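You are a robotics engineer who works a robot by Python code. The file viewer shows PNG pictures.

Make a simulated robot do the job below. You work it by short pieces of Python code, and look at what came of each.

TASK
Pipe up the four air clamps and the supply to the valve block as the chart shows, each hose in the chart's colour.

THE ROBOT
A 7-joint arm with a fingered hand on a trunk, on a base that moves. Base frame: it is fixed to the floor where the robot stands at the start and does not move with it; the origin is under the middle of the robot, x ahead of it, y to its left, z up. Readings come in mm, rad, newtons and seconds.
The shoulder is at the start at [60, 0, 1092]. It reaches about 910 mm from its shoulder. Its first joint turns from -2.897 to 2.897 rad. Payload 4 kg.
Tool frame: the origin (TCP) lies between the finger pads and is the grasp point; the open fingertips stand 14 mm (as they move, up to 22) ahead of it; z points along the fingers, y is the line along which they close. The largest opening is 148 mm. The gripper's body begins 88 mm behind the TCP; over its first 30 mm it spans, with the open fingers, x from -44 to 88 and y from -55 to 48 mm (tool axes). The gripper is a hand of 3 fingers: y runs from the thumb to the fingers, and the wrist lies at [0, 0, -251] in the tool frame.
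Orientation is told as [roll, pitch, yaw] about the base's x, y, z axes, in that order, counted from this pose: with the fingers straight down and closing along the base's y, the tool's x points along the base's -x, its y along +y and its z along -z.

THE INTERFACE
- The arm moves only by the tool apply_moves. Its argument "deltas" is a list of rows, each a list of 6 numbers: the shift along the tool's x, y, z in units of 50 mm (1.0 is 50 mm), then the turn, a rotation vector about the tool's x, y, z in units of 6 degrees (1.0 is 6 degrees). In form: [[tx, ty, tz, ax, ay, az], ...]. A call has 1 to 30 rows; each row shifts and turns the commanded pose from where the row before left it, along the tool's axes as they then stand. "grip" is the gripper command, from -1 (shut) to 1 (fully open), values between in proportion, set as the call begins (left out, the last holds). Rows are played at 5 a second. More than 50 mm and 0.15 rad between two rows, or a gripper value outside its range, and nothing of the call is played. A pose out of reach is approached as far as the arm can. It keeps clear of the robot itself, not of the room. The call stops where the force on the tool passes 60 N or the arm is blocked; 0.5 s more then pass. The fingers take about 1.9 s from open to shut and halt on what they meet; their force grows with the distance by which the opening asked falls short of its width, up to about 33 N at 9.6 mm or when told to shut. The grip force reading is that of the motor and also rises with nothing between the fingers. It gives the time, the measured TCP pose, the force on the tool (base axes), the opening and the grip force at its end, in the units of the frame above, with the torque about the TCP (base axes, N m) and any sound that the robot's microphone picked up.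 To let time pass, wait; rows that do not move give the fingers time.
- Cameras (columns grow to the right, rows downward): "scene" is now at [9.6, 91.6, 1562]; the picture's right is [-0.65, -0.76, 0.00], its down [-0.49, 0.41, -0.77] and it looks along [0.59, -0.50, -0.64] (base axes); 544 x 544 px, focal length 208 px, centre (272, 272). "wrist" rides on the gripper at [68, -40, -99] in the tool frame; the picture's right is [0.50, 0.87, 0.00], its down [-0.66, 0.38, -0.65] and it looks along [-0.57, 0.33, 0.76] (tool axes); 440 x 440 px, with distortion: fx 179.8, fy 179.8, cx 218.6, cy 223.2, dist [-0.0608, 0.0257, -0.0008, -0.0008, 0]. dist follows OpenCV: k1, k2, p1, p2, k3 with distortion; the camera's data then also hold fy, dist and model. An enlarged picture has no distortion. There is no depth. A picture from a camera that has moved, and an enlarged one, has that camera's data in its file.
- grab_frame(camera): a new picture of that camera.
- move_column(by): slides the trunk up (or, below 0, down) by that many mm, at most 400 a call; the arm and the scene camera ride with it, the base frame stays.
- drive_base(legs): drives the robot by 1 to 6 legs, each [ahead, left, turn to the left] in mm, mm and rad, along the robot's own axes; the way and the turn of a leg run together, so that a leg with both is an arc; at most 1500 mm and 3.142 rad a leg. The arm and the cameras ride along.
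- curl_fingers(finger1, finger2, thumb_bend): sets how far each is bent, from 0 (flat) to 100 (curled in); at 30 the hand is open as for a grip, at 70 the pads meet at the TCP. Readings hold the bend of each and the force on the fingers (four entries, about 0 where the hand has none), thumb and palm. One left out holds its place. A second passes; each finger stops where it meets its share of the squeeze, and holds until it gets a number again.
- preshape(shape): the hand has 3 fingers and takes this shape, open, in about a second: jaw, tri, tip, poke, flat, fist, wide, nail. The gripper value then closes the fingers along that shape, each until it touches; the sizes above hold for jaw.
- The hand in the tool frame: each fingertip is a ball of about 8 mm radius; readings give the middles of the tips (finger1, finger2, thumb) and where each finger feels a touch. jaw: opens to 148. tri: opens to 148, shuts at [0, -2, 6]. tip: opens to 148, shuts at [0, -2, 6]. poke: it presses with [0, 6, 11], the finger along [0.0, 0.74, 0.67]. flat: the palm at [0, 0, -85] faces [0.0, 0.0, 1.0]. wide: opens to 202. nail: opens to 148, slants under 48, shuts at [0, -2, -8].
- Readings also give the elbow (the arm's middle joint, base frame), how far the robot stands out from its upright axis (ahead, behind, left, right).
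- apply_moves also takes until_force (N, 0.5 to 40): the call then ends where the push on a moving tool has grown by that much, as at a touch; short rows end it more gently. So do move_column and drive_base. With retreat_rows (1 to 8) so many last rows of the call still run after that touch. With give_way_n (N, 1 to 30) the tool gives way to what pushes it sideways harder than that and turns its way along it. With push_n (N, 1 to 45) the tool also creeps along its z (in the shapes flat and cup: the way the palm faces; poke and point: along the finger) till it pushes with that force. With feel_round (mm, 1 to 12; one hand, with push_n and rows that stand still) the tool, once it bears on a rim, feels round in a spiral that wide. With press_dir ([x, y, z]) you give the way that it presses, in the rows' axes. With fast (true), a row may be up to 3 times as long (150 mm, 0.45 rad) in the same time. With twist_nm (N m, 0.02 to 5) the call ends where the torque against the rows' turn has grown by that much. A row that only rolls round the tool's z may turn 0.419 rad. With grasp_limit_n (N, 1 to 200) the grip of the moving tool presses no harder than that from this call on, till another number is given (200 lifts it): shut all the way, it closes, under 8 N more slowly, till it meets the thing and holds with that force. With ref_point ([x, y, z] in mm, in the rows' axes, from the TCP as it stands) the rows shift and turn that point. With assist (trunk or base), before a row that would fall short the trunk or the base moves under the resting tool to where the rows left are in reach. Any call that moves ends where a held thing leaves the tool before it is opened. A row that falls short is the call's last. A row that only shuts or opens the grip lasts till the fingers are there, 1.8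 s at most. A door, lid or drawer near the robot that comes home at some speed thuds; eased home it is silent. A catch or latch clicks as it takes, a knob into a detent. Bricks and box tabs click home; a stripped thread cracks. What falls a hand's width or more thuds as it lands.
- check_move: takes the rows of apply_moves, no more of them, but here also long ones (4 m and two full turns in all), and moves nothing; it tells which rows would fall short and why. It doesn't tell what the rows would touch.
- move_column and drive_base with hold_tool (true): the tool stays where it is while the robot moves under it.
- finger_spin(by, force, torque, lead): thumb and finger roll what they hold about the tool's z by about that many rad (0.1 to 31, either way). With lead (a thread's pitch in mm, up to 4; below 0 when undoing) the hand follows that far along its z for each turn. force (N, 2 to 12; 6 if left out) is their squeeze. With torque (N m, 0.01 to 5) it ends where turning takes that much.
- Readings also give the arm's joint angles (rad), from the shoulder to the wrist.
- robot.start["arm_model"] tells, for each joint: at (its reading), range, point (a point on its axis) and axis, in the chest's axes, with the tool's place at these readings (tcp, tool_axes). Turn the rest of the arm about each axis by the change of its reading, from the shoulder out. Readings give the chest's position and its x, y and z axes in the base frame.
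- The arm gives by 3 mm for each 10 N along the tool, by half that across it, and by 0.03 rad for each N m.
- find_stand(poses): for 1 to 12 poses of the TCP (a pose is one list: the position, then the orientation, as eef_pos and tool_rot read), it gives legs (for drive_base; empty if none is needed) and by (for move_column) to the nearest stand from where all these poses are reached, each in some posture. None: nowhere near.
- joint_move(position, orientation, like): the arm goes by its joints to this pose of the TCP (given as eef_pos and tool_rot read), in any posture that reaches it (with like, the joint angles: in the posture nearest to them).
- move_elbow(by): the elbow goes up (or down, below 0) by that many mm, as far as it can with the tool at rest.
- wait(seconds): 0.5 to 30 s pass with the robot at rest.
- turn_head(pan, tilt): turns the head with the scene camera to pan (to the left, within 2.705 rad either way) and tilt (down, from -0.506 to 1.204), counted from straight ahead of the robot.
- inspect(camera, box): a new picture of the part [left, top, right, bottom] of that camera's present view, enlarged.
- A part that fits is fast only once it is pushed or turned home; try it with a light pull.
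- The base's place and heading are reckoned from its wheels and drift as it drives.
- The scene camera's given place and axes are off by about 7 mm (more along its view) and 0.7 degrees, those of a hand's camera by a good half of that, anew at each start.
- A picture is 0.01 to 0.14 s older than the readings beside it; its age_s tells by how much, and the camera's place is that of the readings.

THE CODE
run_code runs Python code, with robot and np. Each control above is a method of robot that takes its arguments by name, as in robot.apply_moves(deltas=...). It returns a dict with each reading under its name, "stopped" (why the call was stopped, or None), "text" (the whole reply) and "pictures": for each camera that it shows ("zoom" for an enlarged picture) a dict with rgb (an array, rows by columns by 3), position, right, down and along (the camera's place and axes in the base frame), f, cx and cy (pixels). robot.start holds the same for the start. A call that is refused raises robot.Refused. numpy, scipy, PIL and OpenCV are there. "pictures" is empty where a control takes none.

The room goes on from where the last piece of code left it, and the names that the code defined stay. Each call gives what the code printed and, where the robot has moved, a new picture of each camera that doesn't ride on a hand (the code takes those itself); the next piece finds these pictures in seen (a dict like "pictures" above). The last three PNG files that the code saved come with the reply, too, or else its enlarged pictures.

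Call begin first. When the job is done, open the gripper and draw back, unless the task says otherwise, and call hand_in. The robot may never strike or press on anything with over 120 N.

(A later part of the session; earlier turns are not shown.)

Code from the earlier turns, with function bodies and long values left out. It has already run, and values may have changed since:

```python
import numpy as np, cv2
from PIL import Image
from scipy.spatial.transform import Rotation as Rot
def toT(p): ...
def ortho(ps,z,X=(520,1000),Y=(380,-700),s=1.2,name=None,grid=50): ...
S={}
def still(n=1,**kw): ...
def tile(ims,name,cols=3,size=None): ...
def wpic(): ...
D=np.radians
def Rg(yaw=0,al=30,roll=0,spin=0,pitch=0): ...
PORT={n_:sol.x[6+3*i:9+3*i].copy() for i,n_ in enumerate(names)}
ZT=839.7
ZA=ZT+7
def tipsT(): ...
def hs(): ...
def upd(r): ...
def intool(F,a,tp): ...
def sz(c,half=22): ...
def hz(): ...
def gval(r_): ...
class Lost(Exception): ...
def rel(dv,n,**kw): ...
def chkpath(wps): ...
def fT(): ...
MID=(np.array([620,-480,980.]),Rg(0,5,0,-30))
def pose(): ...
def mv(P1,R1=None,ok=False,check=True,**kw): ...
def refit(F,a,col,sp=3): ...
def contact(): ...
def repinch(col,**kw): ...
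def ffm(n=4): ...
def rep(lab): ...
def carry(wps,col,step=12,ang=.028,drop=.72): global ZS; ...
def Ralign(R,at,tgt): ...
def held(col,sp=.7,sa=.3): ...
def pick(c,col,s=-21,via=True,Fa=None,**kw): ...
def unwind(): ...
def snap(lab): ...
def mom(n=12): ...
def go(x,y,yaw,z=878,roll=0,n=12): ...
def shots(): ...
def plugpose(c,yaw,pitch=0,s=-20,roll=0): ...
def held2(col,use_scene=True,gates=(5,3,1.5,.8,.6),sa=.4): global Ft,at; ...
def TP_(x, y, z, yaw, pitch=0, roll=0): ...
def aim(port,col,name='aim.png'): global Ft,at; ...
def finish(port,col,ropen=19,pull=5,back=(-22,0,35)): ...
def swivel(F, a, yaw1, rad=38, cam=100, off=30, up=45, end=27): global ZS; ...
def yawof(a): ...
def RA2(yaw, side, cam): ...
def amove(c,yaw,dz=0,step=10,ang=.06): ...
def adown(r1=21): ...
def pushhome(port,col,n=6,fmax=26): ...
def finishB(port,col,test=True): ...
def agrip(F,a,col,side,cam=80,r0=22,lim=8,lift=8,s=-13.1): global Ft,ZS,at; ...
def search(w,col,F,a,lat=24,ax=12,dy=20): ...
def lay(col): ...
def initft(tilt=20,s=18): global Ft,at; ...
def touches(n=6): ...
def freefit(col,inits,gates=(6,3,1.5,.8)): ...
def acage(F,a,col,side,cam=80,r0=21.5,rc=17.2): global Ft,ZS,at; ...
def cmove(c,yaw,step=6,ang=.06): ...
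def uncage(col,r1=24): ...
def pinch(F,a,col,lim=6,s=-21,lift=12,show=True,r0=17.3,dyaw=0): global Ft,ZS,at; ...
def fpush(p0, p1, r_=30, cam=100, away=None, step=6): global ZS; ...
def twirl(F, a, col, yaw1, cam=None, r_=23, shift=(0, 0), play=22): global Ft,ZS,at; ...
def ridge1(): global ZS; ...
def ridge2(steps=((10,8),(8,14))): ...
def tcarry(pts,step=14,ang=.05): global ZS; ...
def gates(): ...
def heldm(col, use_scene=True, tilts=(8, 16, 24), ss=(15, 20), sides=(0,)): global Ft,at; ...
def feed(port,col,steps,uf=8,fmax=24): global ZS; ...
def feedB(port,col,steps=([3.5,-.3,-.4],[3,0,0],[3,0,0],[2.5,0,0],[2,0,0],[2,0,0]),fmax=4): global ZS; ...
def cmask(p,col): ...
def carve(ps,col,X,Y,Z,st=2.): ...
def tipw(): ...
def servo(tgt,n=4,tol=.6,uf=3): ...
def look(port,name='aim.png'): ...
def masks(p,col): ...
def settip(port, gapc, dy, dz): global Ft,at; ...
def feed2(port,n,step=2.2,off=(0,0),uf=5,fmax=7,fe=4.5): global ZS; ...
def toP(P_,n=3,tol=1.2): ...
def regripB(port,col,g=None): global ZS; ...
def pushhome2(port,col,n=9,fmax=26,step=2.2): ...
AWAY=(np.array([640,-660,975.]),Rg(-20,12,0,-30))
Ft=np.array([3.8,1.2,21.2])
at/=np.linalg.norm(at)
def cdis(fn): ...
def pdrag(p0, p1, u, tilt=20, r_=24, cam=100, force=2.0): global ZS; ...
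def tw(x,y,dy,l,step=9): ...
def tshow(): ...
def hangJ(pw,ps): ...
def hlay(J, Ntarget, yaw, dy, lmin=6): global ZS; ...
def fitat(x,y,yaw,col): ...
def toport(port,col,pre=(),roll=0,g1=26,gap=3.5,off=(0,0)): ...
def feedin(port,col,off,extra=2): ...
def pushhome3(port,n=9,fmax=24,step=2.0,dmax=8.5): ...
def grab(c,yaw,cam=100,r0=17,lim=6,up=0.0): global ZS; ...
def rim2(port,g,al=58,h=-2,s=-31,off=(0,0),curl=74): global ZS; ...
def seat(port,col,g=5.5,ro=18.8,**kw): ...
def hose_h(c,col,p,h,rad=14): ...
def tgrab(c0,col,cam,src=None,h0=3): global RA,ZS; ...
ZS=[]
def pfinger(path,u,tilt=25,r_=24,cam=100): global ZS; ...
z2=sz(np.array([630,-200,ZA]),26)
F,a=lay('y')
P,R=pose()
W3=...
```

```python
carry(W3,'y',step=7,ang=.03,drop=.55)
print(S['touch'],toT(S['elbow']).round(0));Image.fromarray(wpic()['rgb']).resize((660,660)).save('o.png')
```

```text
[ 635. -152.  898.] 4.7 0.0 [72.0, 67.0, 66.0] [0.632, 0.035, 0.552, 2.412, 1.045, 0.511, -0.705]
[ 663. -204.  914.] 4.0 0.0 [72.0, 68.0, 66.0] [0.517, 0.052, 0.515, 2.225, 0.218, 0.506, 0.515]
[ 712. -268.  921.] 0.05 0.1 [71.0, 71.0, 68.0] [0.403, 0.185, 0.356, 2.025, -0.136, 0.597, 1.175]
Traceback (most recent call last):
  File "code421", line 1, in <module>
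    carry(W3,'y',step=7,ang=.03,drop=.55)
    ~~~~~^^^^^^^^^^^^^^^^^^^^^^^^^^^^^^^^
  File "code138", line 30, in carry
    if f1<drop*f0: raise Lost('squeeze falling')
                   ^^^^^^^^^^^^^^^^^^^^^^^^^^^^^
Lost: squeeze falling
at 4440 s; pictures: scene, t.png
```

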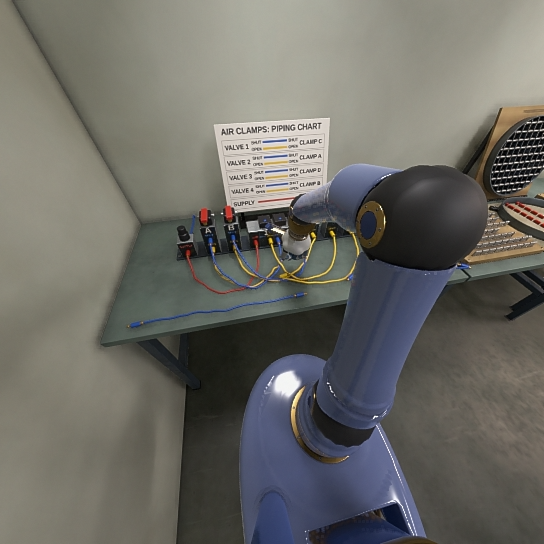

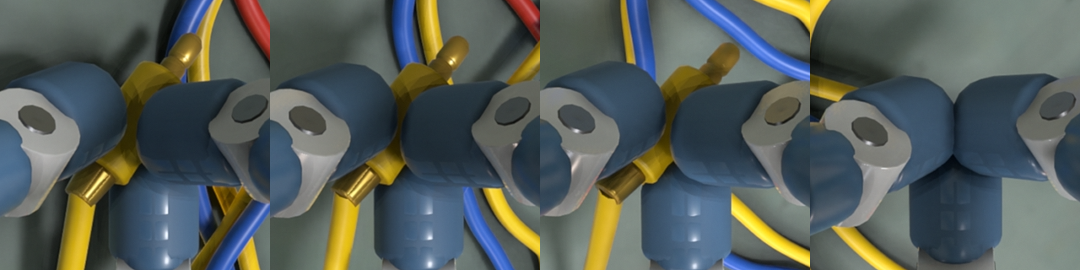

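```python
still(1,grip=gval(19),grasp_limit_n=200);rel([-10,0,40],4);mv([660,-420,975],Rg(0,15,0,-30));mv(*AWAY)
z2=sz(np.array([670,-260,ZA]),26);ortho([z2],ZT+7,(590,770),(-150,-380),4.4,'o.png');print(S['joint angles'])
```

```text
[0.902, 0.564, 0.037, 1.234, 0.086, 1.168, 0.503]
at 4445 s; pictures: scene, o.png
```

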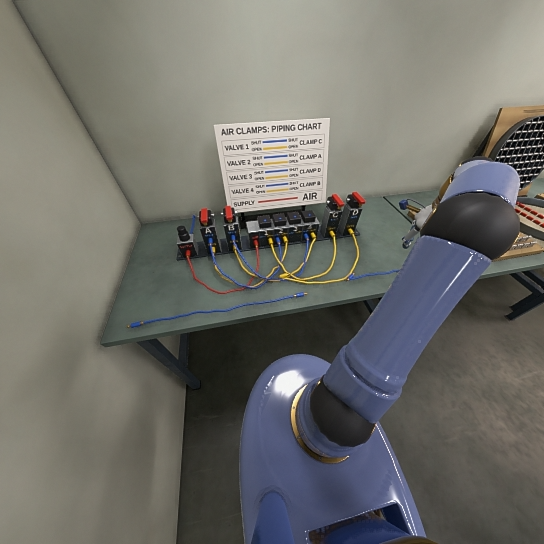

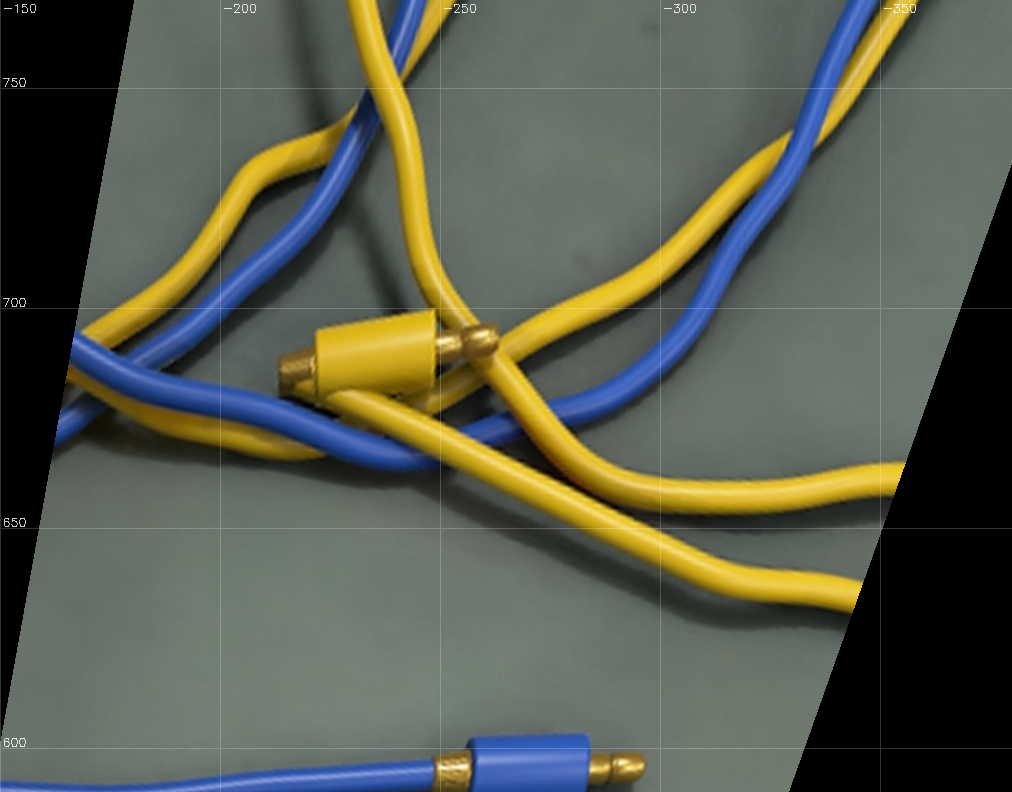

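```python
c,d=hose_h(np.array([650.,-286]),'y',z2,8,5);print(c,d)
mv(*MID)
pdrag(c+[.5,0],c+[-32,-8],(-.4,-.9),cam=100)
P,R=pose();mv([P[0],P[1]-40,945]);mv(*AWAY)
z2=sz(np.array([660,-265,ZA]),22);ortho([z2],ZT+6,(590,740),(-170,-370),5,'o.png');
```

```text
[ 650.495 -286.366] [0.595 0.804]
tips [[9.0, 17.3, -13.7], [13.3, -20.2, -1.4], [-24.7, -3.1, -1.5]] 0
down [ 651.6 -287.8  853.2] 13.5 [0.1, 0.0, 0.0, 0.1, 0.0, 0.0] [-0.8  0.   2.2]
[ 633.5 -292.2  852.7] [0.0, 0.0, 0.1, 0.1, 0.0, 0.0] [1.8 0.9 2.8]
[ 619.5 -295.5  853.4] [0.0, 0.0, 0.1, 0.0, 0.0, 0.0] [1.7 1.7 5.1]
at 4462 s; pictures: scene, t.png, o.png
```

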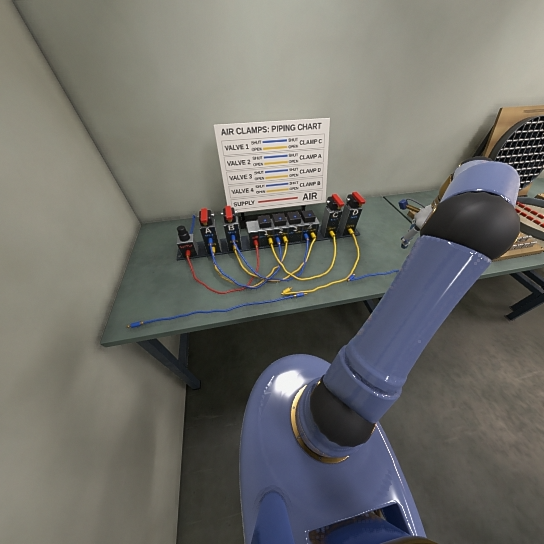

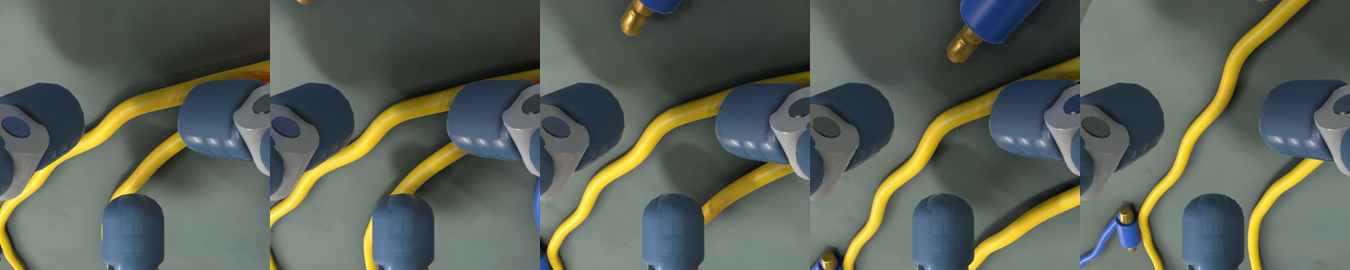

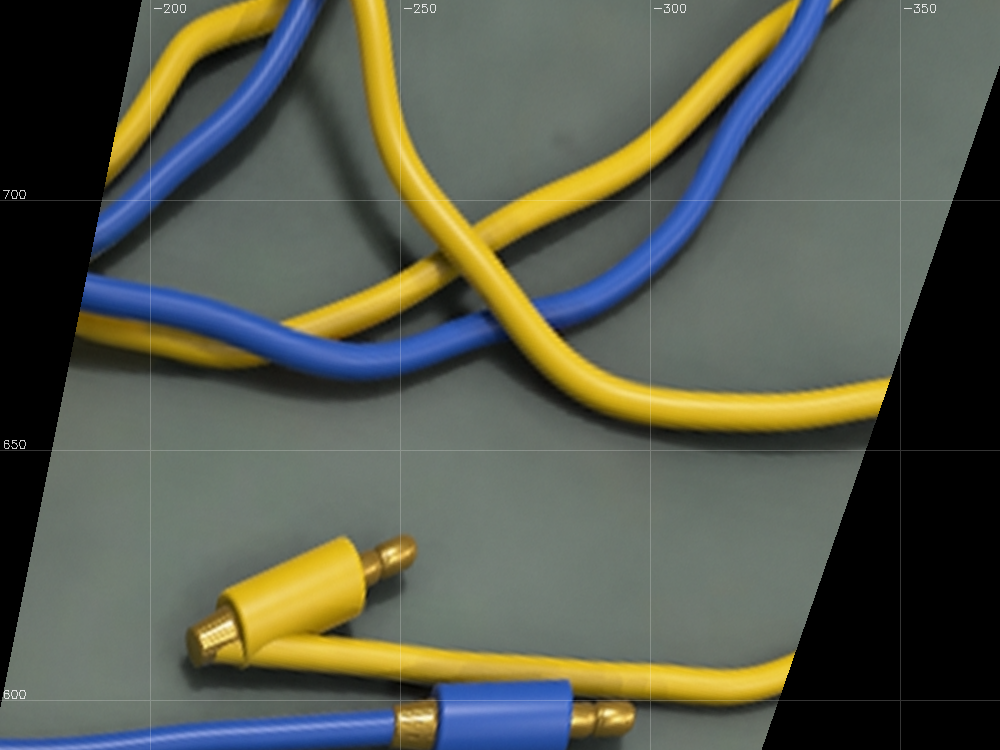

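```python
mv(*MID)
pfinger([(619.5,-266),(632,-250),(644,-230),(647,-212),(644,-196)],(0,1))
P,R=pose();mv([P[0],P[1]-40,945]);mv(*AWAY)
z2=sz(np.array([630,-200,ZA]),26);ortho([z2],ZA,(570,700),(-100,-320),5,'o.png');
```

```text
down [ 619.9 -266.   849.9] 10.2 [ 0.2 -0.1  0.5]
Traceback (most recent call last):
  File "code424", line 2, in <module>
    pfinger([(619.5,-266),(632,-250),(644,-230),(647,-212),(644,-196)],(0,1))
    ~~~~~~~^^^^^^^^^^^^^^^^^^^^^^^^^^^^^^^^^^^^^^^^^^^^^^^^^^^^^^^^^^^^^^^^^^
  File "code418", line 9, in pfinger
    if not r['stopped'] or t[2]-ZT>13.5: raise Lost('no table')
                                         ^^^^^^^^^^^^^^^^^^^^^^
Lost: no table
at 4470 s; pictures: scene, 7564_zoom.png, 7566_zoom.png
```

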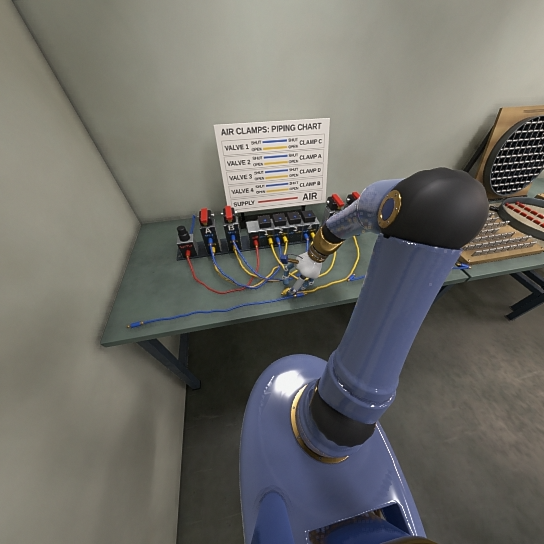

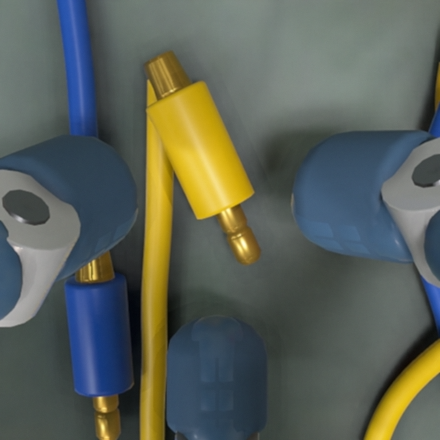

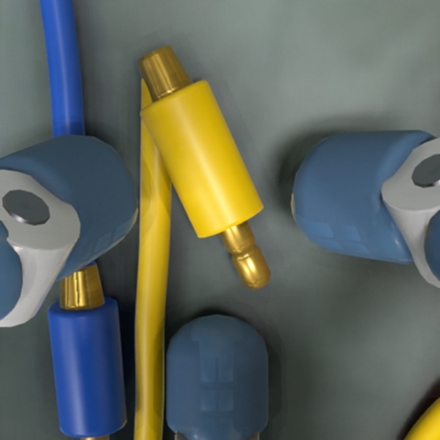

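```python
T=tipsT();i=T[:,2].argmin();ZS=[]
for p in [(619,-256),(632,-244),(644,-228),(647,-212),(644,-196)]:
    t=tipsT()[i];d=np.r_[p,ZT+9.3]-t;r=rel(d,max(2,int(np.linalg.norm(d)/4)),until_force=4);ZS.append(hz());print(tipsT()[i].round(1),fT())
    if r['stopped']: break
rel([0,-3,3],1);rel([0,0,35],4);tile([z_['rgb'] for z_ in ZS],'t.png',5,260)
P,R=pose();mv([P[0],P[1]-40,945]);mv(*AWAY)
z2=sz(np.array([630,-200,ZA]),26);ortho([z2],ZA,(570,700),(-100,-320),5,'o.png');
```

```text
[ 620.1 -255.1  847.9] [0.2 0.3 0.4]
[ 633.1 -245.4  848. ] [-0.7  0.2  1.6]
[ 642.9 -229.   849. ] [ 0.1 -0.3 -0.3]
[ 647.1 -209.9  849.1] [-0.5 -0.1 -0.2]
[ 642.7 -198.5  851.1] [ 0.5 -0.1 -1.3]
at 4481 s; pictures: scene, t.png, o.png
```

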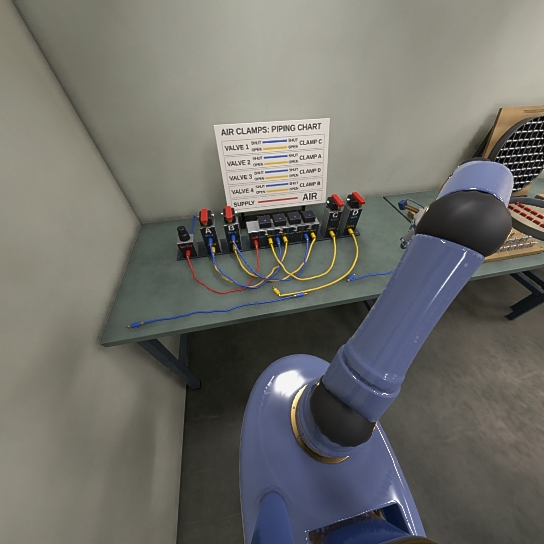

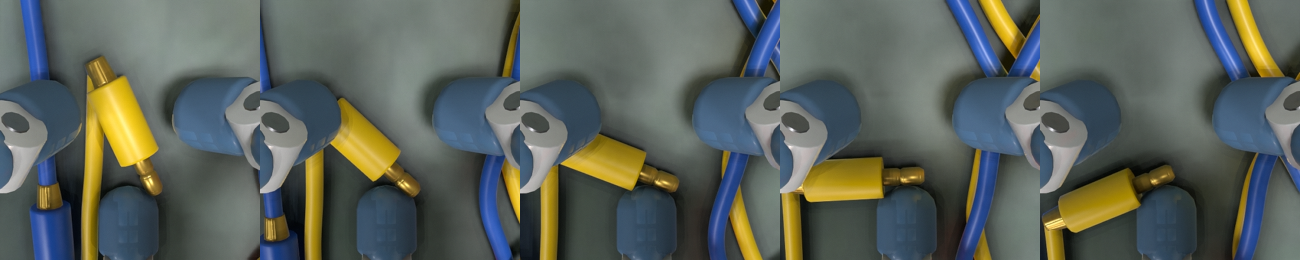

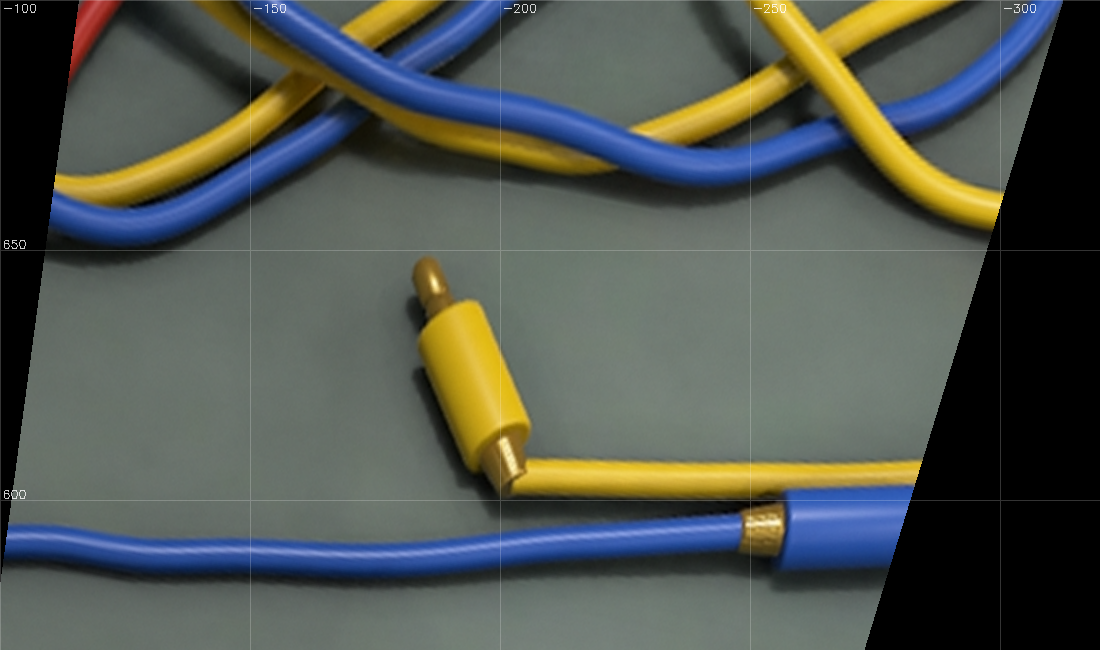

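```python
F,a=fitat(635,-189,22,'y')
mv(*MID);agrip(F,a,'y',-1,80,r0=20.5,lift=8,s=-12)
amove((640,-165),42,25,step=6);amove((646,-130),58,0,step=6);amove((631,-146),63,-22,step=5)
F,a=lay('y')
P,R=pose();mv([P[0],P[1]-40,945]);mv(*AWAY)
z2=sz(np.array([620,-170,ZA]),26);ortho([z2],ZT+3,(560,700),(-70,-290),5,'o.png')
for y in (-110,-130,-150,-170,-190): print(hose_h(np.array([591.,y]),'b',z2,3,10))
```

```text
[ 635.2 -189.7  846.7] 22.7 [162] 0.12
refit [-1.6 -0.1 -0. ] [ 0.924  0.383 -0.001] [146] 0.055
down [ 1.5 -1.2  0.5] [None, [-17.8, 5.4, 14.8], [-3.5, -20.1, 12.6]] [ 1.3 -0.5  2.4]
bend [66.0, 65.0, 65.0] ff [1.4, 3.5, 0.1, 0.1, 2.7, 0.1] gf 4.0 tips [[13.8, 7.4, 4.8], [-14.8, 8.9, 6.5], [-0.4, -15.6, 6.5]] touch [[7.9, 9.7, 7.2], [-10.3, 6.2, 5.8], [-3.8, -11.8, 6.6]]
[ 1.5 -1.   0.3]
bend [69.0, 65.0, 65.0] ff [2.4, 7.6, 0.0, 0.0, 6.4, 0.1] gf 7.9 tips [[9.9, 4.8, 2.7], [-14.1, 8.9, 4.5], [-0.6, -14.8, 5.1]] touch [[6.6, 7.8, 7.4], [-9.7, 5.8, 6.7], [-3.3, -9.9, 6.5]]
(640, -165) 42 0 [-0.3, 0.1, 0.0] [2.3, 7.4, 0.1, 0.1, 6.2, 0.0]
(646, -130) 58 -3 [-0.1, -0.5, -0.1] [2.1, 7.4, 0.1, 0.1, 6.1, 0.0]
(631, -146) 63 2 [-0.1, 0.2, -0.1] [2.1, 7.2, 0.1, 0.0, 6.1, 0.0]
search [ 642.5 -132.6  846.8] 60.4 [171] 0.093
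(array([ 593.632, -110.193]), array([0.073, 0.997]))
(array([ 591.373, -130.032]), array([0.085, 0.996]))
(array([ 591.031, -150.001]), array([0.026, 1.   ]))
(array([ 590.299, -169.983]), array([0.025, 1.   ]))
(array([ 591.151, -189.983]), array([-0.111,  0.994]))
at 4516 s; pictures: scene, t.png, fit.png, o.png
```

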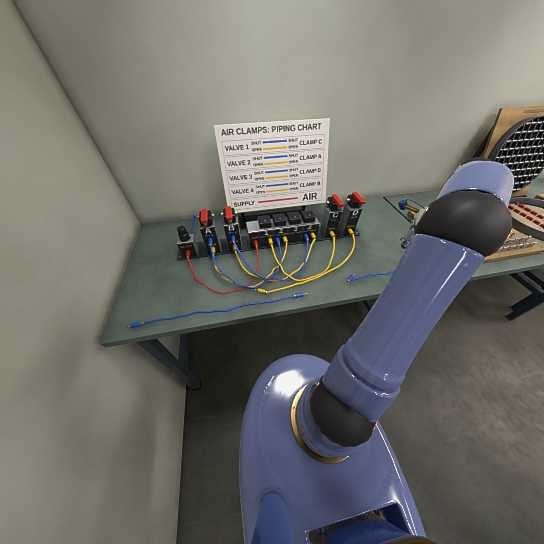

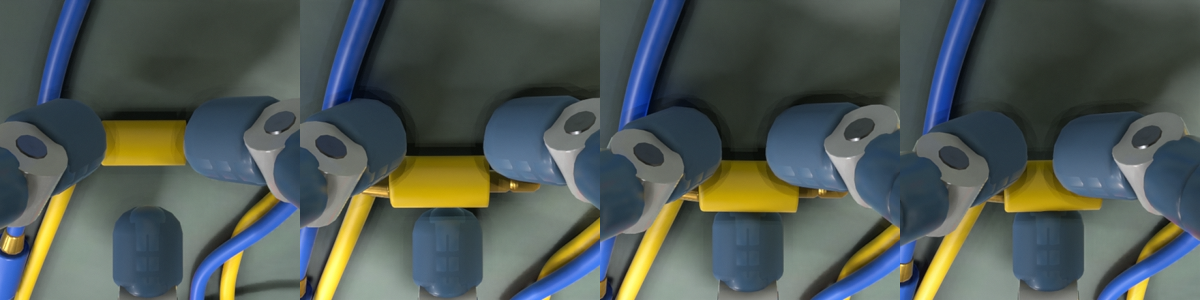

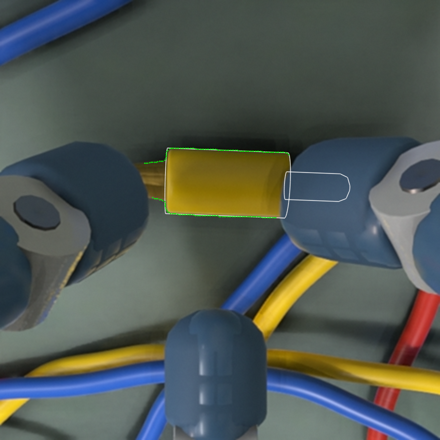

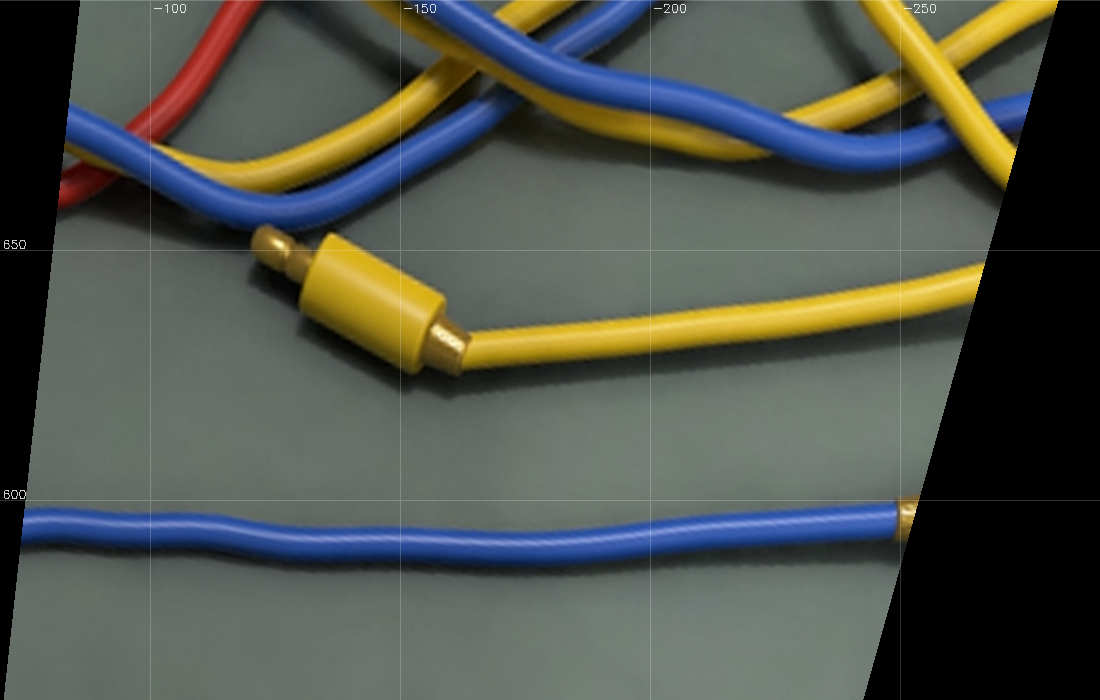

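```python
AL=46
still(1,grip=gval(20.5),grasp_limit_n=200);mv(*MID);mv([640,-230,950],Rg(50,20,0,-30))
pick(None,'y',via=False,Fa=(F,a),lift=12,lim=6,s=-20.5,repress=True)
def ridgeH(c,yaw,col,h=6,below=1.5):
    global ZS,Ft,at
    mv(*plugpose((c[0],c[1],ZA+h+6),yaw),step=7,ang=.035);still(1)
    P,R=pose();e=np.array(c)-(P+R@(Ft-20*at))[:2];ZS=[hz()];print('err',e.round(1),S['finger forces'])
    r=rel([e[0]*.7,e[1]*.7,-9],7,until_force=1.5);P,R=pose();cc=P+R@(Ft-20*at);print('rest',cc.round(1),round(cc[2]-ZA,1),r['stopped'] is not None,fT(),S['finger forces']);ZS.append(hz())
    if not r['stopped'] or not h-2.5<cc[2]-ZA<h+3: raise Lost('no rest')
    Fw=P+R@Ft;aw=R@at;Fw[2]=ZA+h;aw[2]=0
    upd(robot.curl_fingers(finger1=66));upd(robot.curl_fingers(finger1=66,finger2=66,thumb_bend=65));hs();ZS.append(hz())
    dz=ZA+h-below-tipsT()[1:,2].mean()
    r=rel([0,0,dz],4,until_force=2);still(1);print('down',round(dz,1),r['stopped'] is not None,(tipsT()[:,2]-ZA-h).round(1),S['finger forces'],fT());ZS.append(hz())
    upd(robot.curl_fingers(finger1=66,finger2=72,thumb_bend=72));hs();ZS.append(hz());Ft,at=intool(Fw,aw/np.linalg.norm(aw),pose())
    rel([0,0,10],4);still(1);hs();ZS.append(hz());tile([z_['rgb'][90:410,40:360] for z_ in ZS],'o.png',3,330)
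ridgeH((590,-152),75,'y')
```

```text
refit [0.9 0.9 0. ] [ 0.485  0.875 -0.002] [174] 0.141
down [0.2 0.5 0.3] eased 0 [0.2 0.5 0.3] [0.0, 0.1, 0.1, 0.0, 1.2, 0.0]
closed [0.1, 2.4, 0.0, 0.0, 2.5, 0.0] [[-8.2, 0.1, 17.9], [-20.6, -13.5, 4.5], [-20.0, 12.7, 4.3]] [0.2 0.4 0.6]
held [0.0, 4.9, 0.0, 0.0, 4.8, 0.0] [72.0, 67.0, 66.0] [None, [-11.3, 2.0, 8.0], [-3.9, -9.7, 6.5]]
[ 4.6  2.7 22.2] [0.604 0.344 0.719] [0.581, 0.271, 0.356, 2.375, 1.239, 0.728, -1.307]
err [-2.7  1.1] [0.1, 4.9, 0.0, 0.0, 4.7, 0.1]
rest [ 590.5 -152.2  851.9] 5.2 True [-0.1  0.1  0.8] [0.0, 5.2, 0.1, 0.1, 5.6, 0.1]
bend [66.0, 66.0, 66.0] ff [0.0, 1.7, 0.1, 0.0, 1.8, 0.0] gf 1.4 tips [[13.4, 8.0, 5.9], [-13.0, 8.4, 5.3], [-0.4, -15.2, 5.6]] touch [None, [-11.6, 1.4, 7.9], [-4.0, -9.5, 6.4]]
down -3.2 False [16.7 -0.7  1.8] [0.0, 1.1, 0.1, 0.0, 1.8, 0.0] [-1.1  0.3  1.1]
bend [66.0, 65.0, 66.0] ff [0.0, 1.8, 0.1, 0.1, 1.9, 0.1] gf 1.6 tips [[13.4, 8.0, 5.9], [-12.6, 8.3, 7.1], [0.0, -14.9, 6.0]] touch [None, [-9.6, 3.2, 7.0], [-3.2, -9.0, 5.5]]
bend [66.0, 65.0, 66.0] ff [0.0, 1.8, 0.0, 0.1, 1.8, 0.1] gf 1.5 tips [[13.4, 8.0, 5.9], [-14.1, 7.7, 6.4], [0.0, -14.9, 6.0]] touch [None, [-11.2, 2.9, 6.7], [-3.0, -8.6, 6.7]]
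at 4544 s; pictures: scene, t.png, o.png
```

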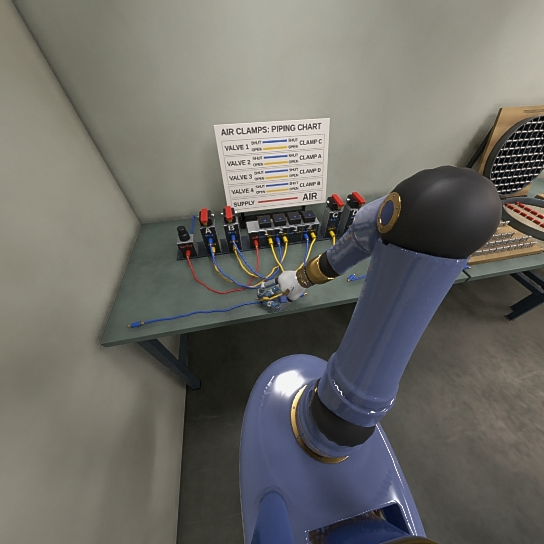

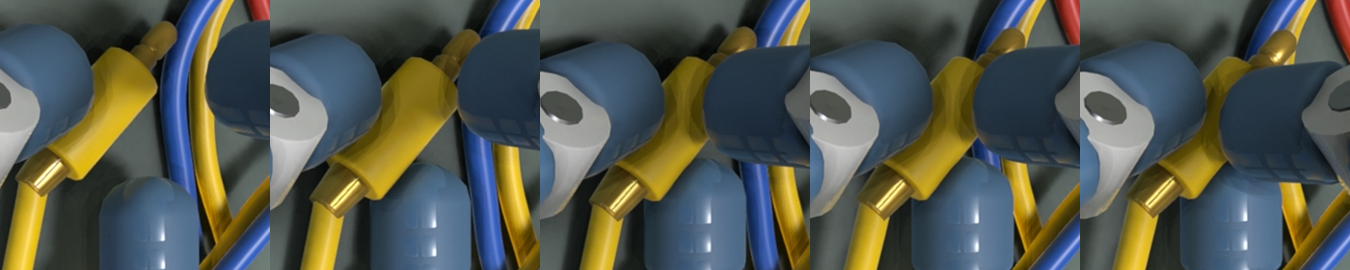

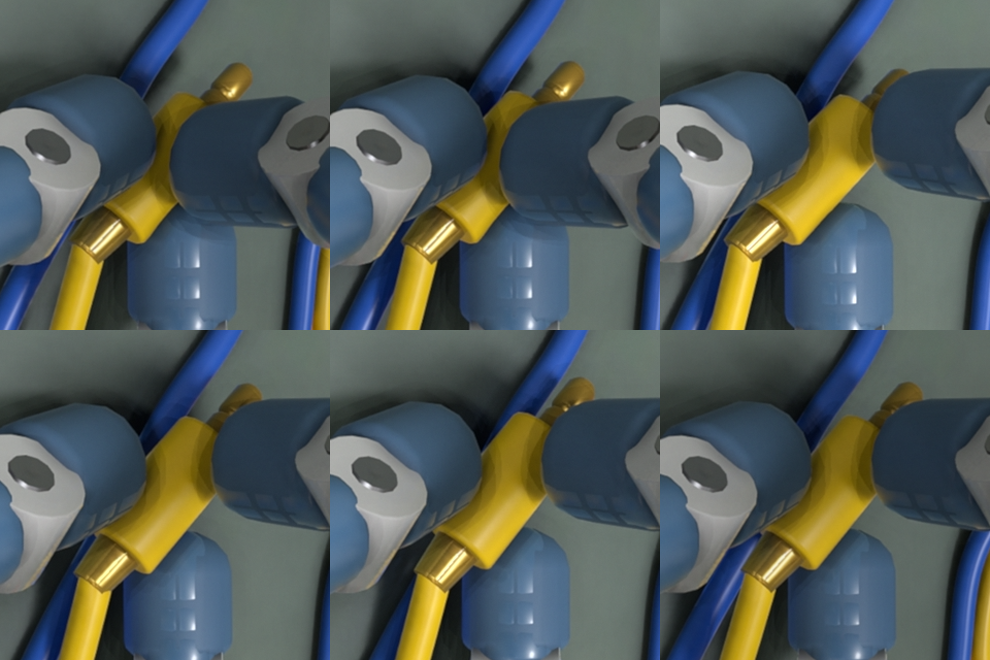

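```python
ZS=[hz()]
still(1,grasp_limit_n=17);upd(robot.curl_fingers(finger1=66,finger2=72,thumb_bend=72));hs();ZS.append(hz())
for b in (68,69,70,71):
    upd(robot.curl_fingers(finger1=b));print(b,S['finger forces'],S['bend'])
    if S['finger forces'][0]>.25: break
hs();ZS.append(hz());tile([z_['rgb'][90:410,40:360] for z_ in ZS],'o.png',3,330)
ims=held2('y',use_scene=False,gates=(3,1.5,.8,.6),sa=.15);Image.fromarray(ims[0][60:760,100:800]).save('t.png')
```

```text
bend [66.0, 65.0, 69.0] ff [0.1, 5.7, 0.0, 0.0, 5.6, 0.0] gf 5.9 tips [[13.4, 8.0, 5.9], [-12.9, 9.4, 8.3], [-1.1, -12.1, 7.3]] touch [None, [-9.6, 4.7, 8.3], [-2.7, -6.6, 8.0]]
68 [0.4, 5.7, 0.1, 0.0, 5.6, 0.0] [68.0, 65.0, 69.0]
bend [68.0, 65.0, 69.0] ff [0.4, 5.7, 0.1, 0.0, 5.6, 0.0] gf 5.7 tips [[9.8, 6.1, 6.2], [-12.9, 9.4, 8.3], [-1.1, -12.1, 7.3]] touch [[5.5, 5.4, 11.9], [-9.7, 5.5, 8.2], [-3.1, -6.7, 8.1]]
contacts s [ -7.  -19.5 -19.7] Ft [ 5.8  5.4 22.5] axis [0.975 0.009 0.222] tilt to z 49.8 [67] 0.149
at 4546 s; pictures: scene, o.png, t.png
```

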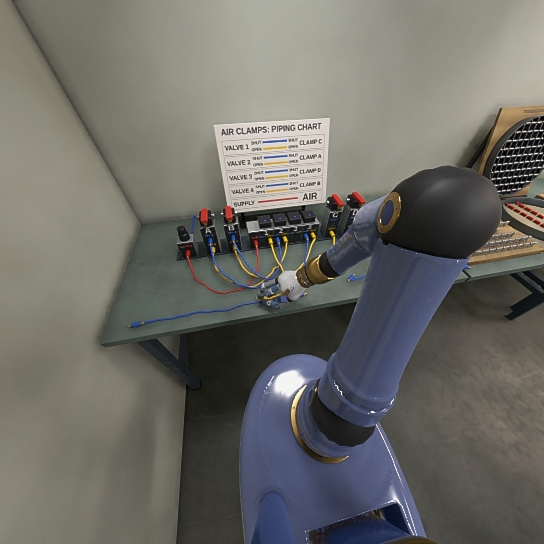

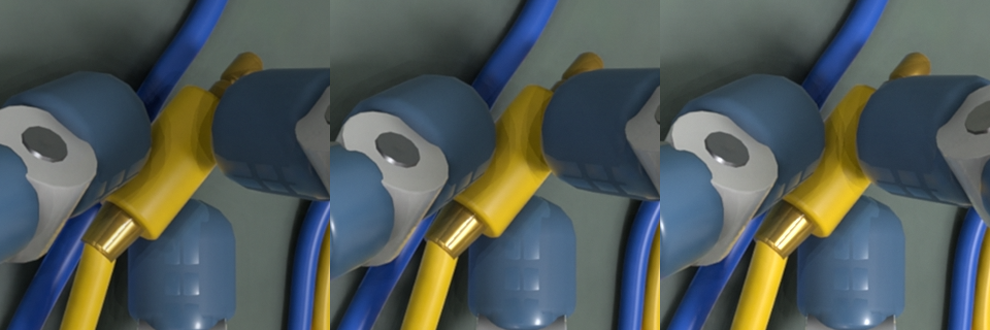

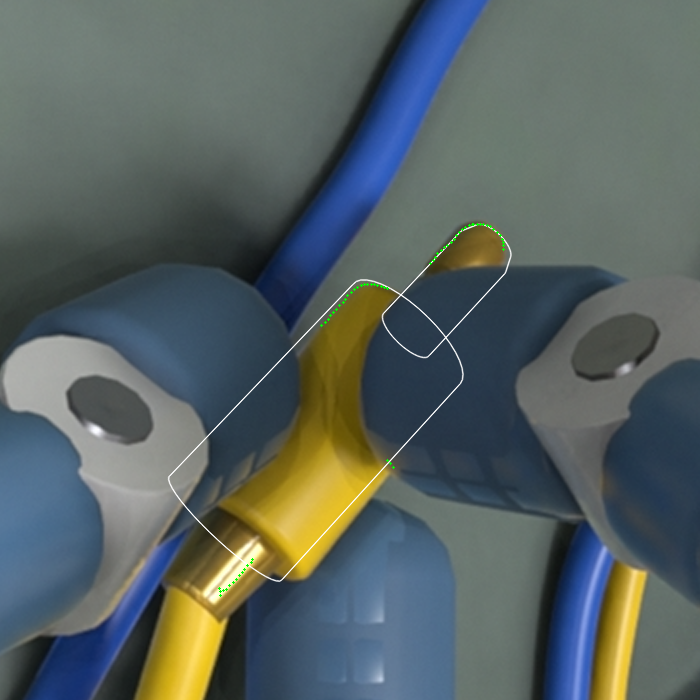

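```python
W3=[plugpose((605,-160,882),62),plugpose((655,-208,898),32),plugpose((705,-270,902),8),plugpose((758,-320,900),-4)]
t=chkpath(W3+[plugpose((812,-337.8,883),0,0,roll=-9)]);print(t)
if t.startswith('every'):
    carry(W3,'y',step=7,ang=.03,drop=.55)
    hs();print(toT(S['elbow']).round(0));Image.fromarray(wpic()['rgb']).resize((660,660)).save('o.png')
```

```text
every row is in reach
[ 603. -160.  893.] 5.65 0.4 [68.0, 65.0, 69.0] [0.572, 0.093, 0.328, 2.428, 1.073, 0.757, -1.131]
[ 653. -207.  911.] 5.7 0.2 [68.0, 65.0, 69.0] [0.548, 0.009, 0.325, 2.442, 1.279, 0.483, -0.84]
[ 706. -267.  915.] 5.75 0.2 [68.0, 65.0, 69.0] [0.511, 0.08, 0.325, 2.354, 1.381, 0.188, -0.593]
[ 758. -318.  912.] 5.8 0.3 [68.0, 65.0, 69.0] [0.265, 0.213, 0.058, 2.18, 1.005, 0.086, -0.065]
bend [68.0, 65.0, 69.0] ff [0.3, 5.7, 0.0, 0.0, 5.9, 0.1] gf 6.1 tips [[9.8, 6.1, 6.2], [-12.9, 9.4, 8.3], [-1.1, -12.1, 7.3]] touch [None, [-10.0, 4.9, 7.5], [-4.1, -7.3, 8.2]]
[ 356. -256. 1314.]
at 4560 s; pictures: scene, t.png, o.png
```

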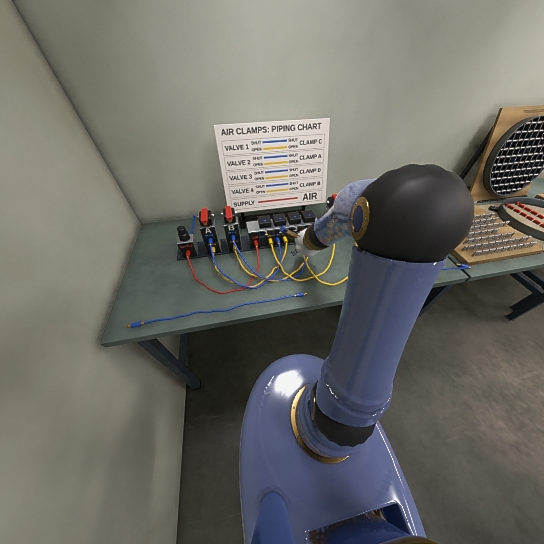

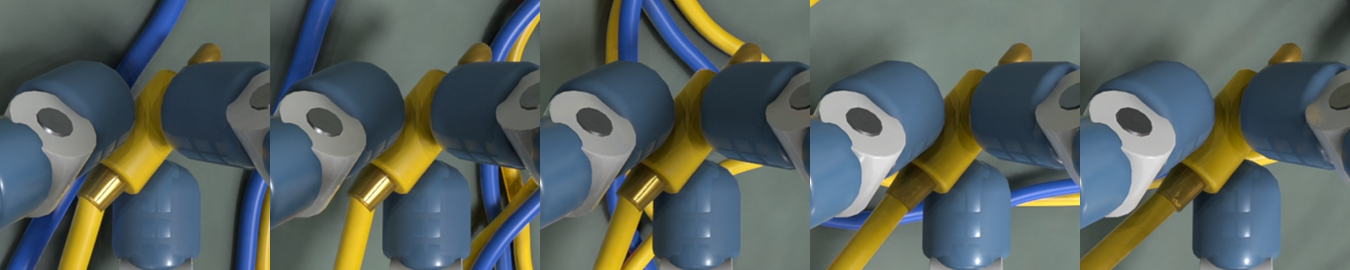

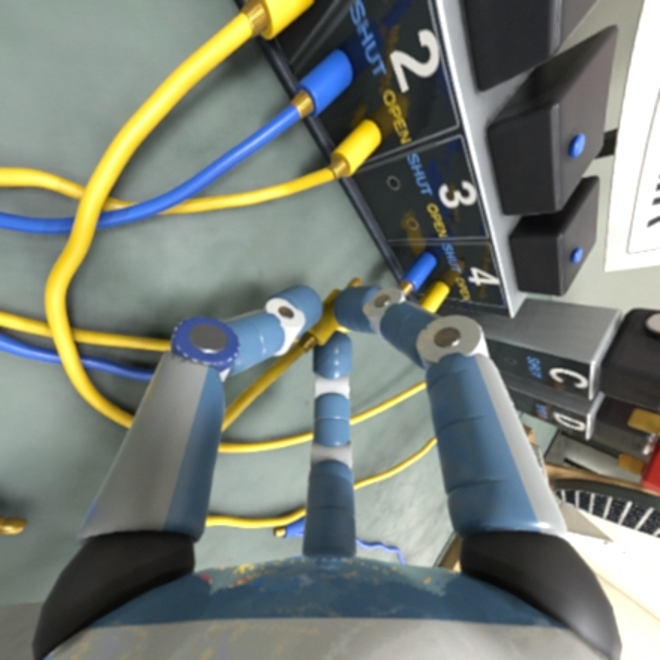

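```python
off=toport('3O','y',[plugpose((792,-335,895),0,roll=-6)],roll=-9)
```

```text
[ 791. -332.  907.] 5.75 0.3 [68.0, 65.0, 69.0] [0.082, 0.307, -0.141, 2.059, 0.84, 0.112, 0.019]
[ 811. -334.  894.] 5.8 0.3 [68.0, 65.0, 69.0] [0.061, 0.38, -0.141, 2.009, 0.833, 0.056, 0.014]
contacts s [-20.1 -21. ] Ft [ 5.8  5.9 23. ] axis [0.989 0.018 0.148] tilt to z 45.5 [88] 0.087
tip-port [-10.9   0.2  -1.8] axis [ 0.997 -0.004 -0.074] ring (array([0. , 0.1, 0.6]), 0.87)
tip-port [-3.   1.1 -0.4] [ 0.5  0.4 -1.1] [0.3, 5.7, 0.1, 0.1, 5.7, 0.0]
off [0.1 0.3] axis [ 1.     0.003 -0.012]
at 4565 s; pictures: scene, t.png, o.png, aim.png
```

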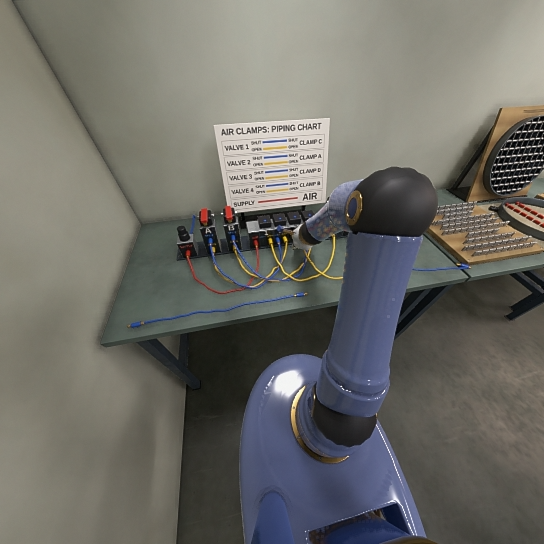

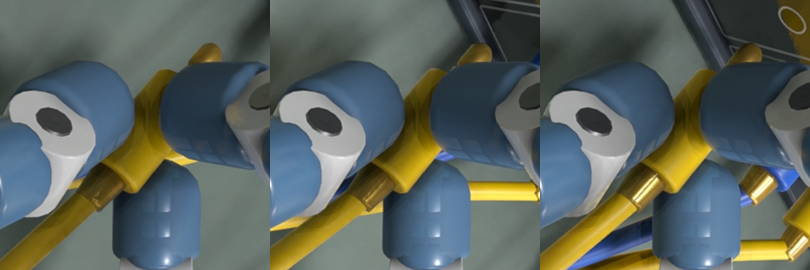

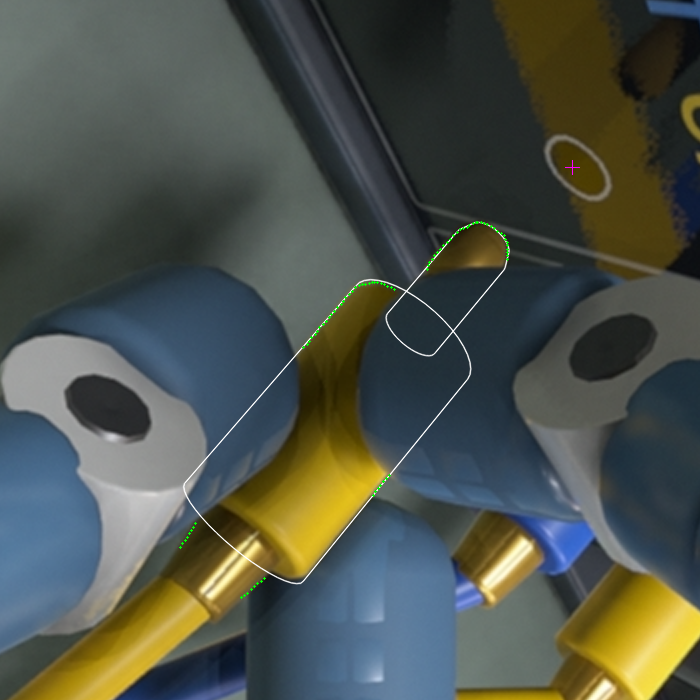

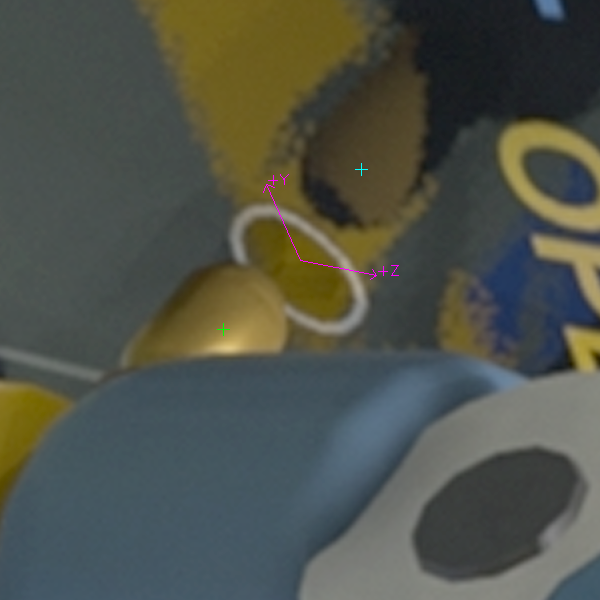

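```python
import inspect as _insp
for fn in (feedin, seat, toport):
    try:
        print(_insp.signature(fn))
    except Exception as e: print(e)
print(np.round(tipw()-PORT['3O'],2))
r=feedin('3O','y',(-0.2,-0.5))
print(r)
print(np.round(tipw()-PORT['3O'],2))
```

```text
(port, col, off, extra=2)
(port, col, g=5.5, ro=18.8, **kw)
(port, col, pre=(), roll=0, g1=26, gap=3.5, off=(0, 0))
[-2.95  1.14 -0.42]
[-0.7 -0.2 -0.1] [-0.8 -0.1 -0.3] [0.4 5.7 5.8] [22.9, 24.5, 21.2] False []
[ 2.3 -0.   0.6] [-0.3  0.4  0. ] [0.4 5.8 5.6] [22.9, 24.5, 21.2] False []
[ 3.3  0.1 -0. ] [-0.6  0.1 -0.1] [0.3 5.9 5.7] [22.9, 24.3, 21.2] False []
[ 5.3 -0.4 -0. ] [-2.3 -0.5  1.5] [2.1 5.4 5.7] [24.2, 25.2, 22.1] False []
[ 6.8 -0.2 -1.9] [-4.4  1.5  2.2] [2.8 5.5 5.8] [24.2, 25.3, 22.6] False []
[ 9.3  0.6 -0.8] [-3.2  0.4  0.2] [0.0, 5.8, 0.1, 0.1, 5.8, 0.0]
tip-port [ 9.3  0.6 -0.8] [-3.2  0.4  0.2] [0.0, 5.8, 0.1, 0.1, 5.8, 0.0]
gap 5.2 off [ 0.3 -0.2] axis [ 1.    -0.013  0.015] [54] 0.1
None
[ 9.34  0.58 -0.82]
at 4573 s; pictures: scene, t.png, aim.png
```

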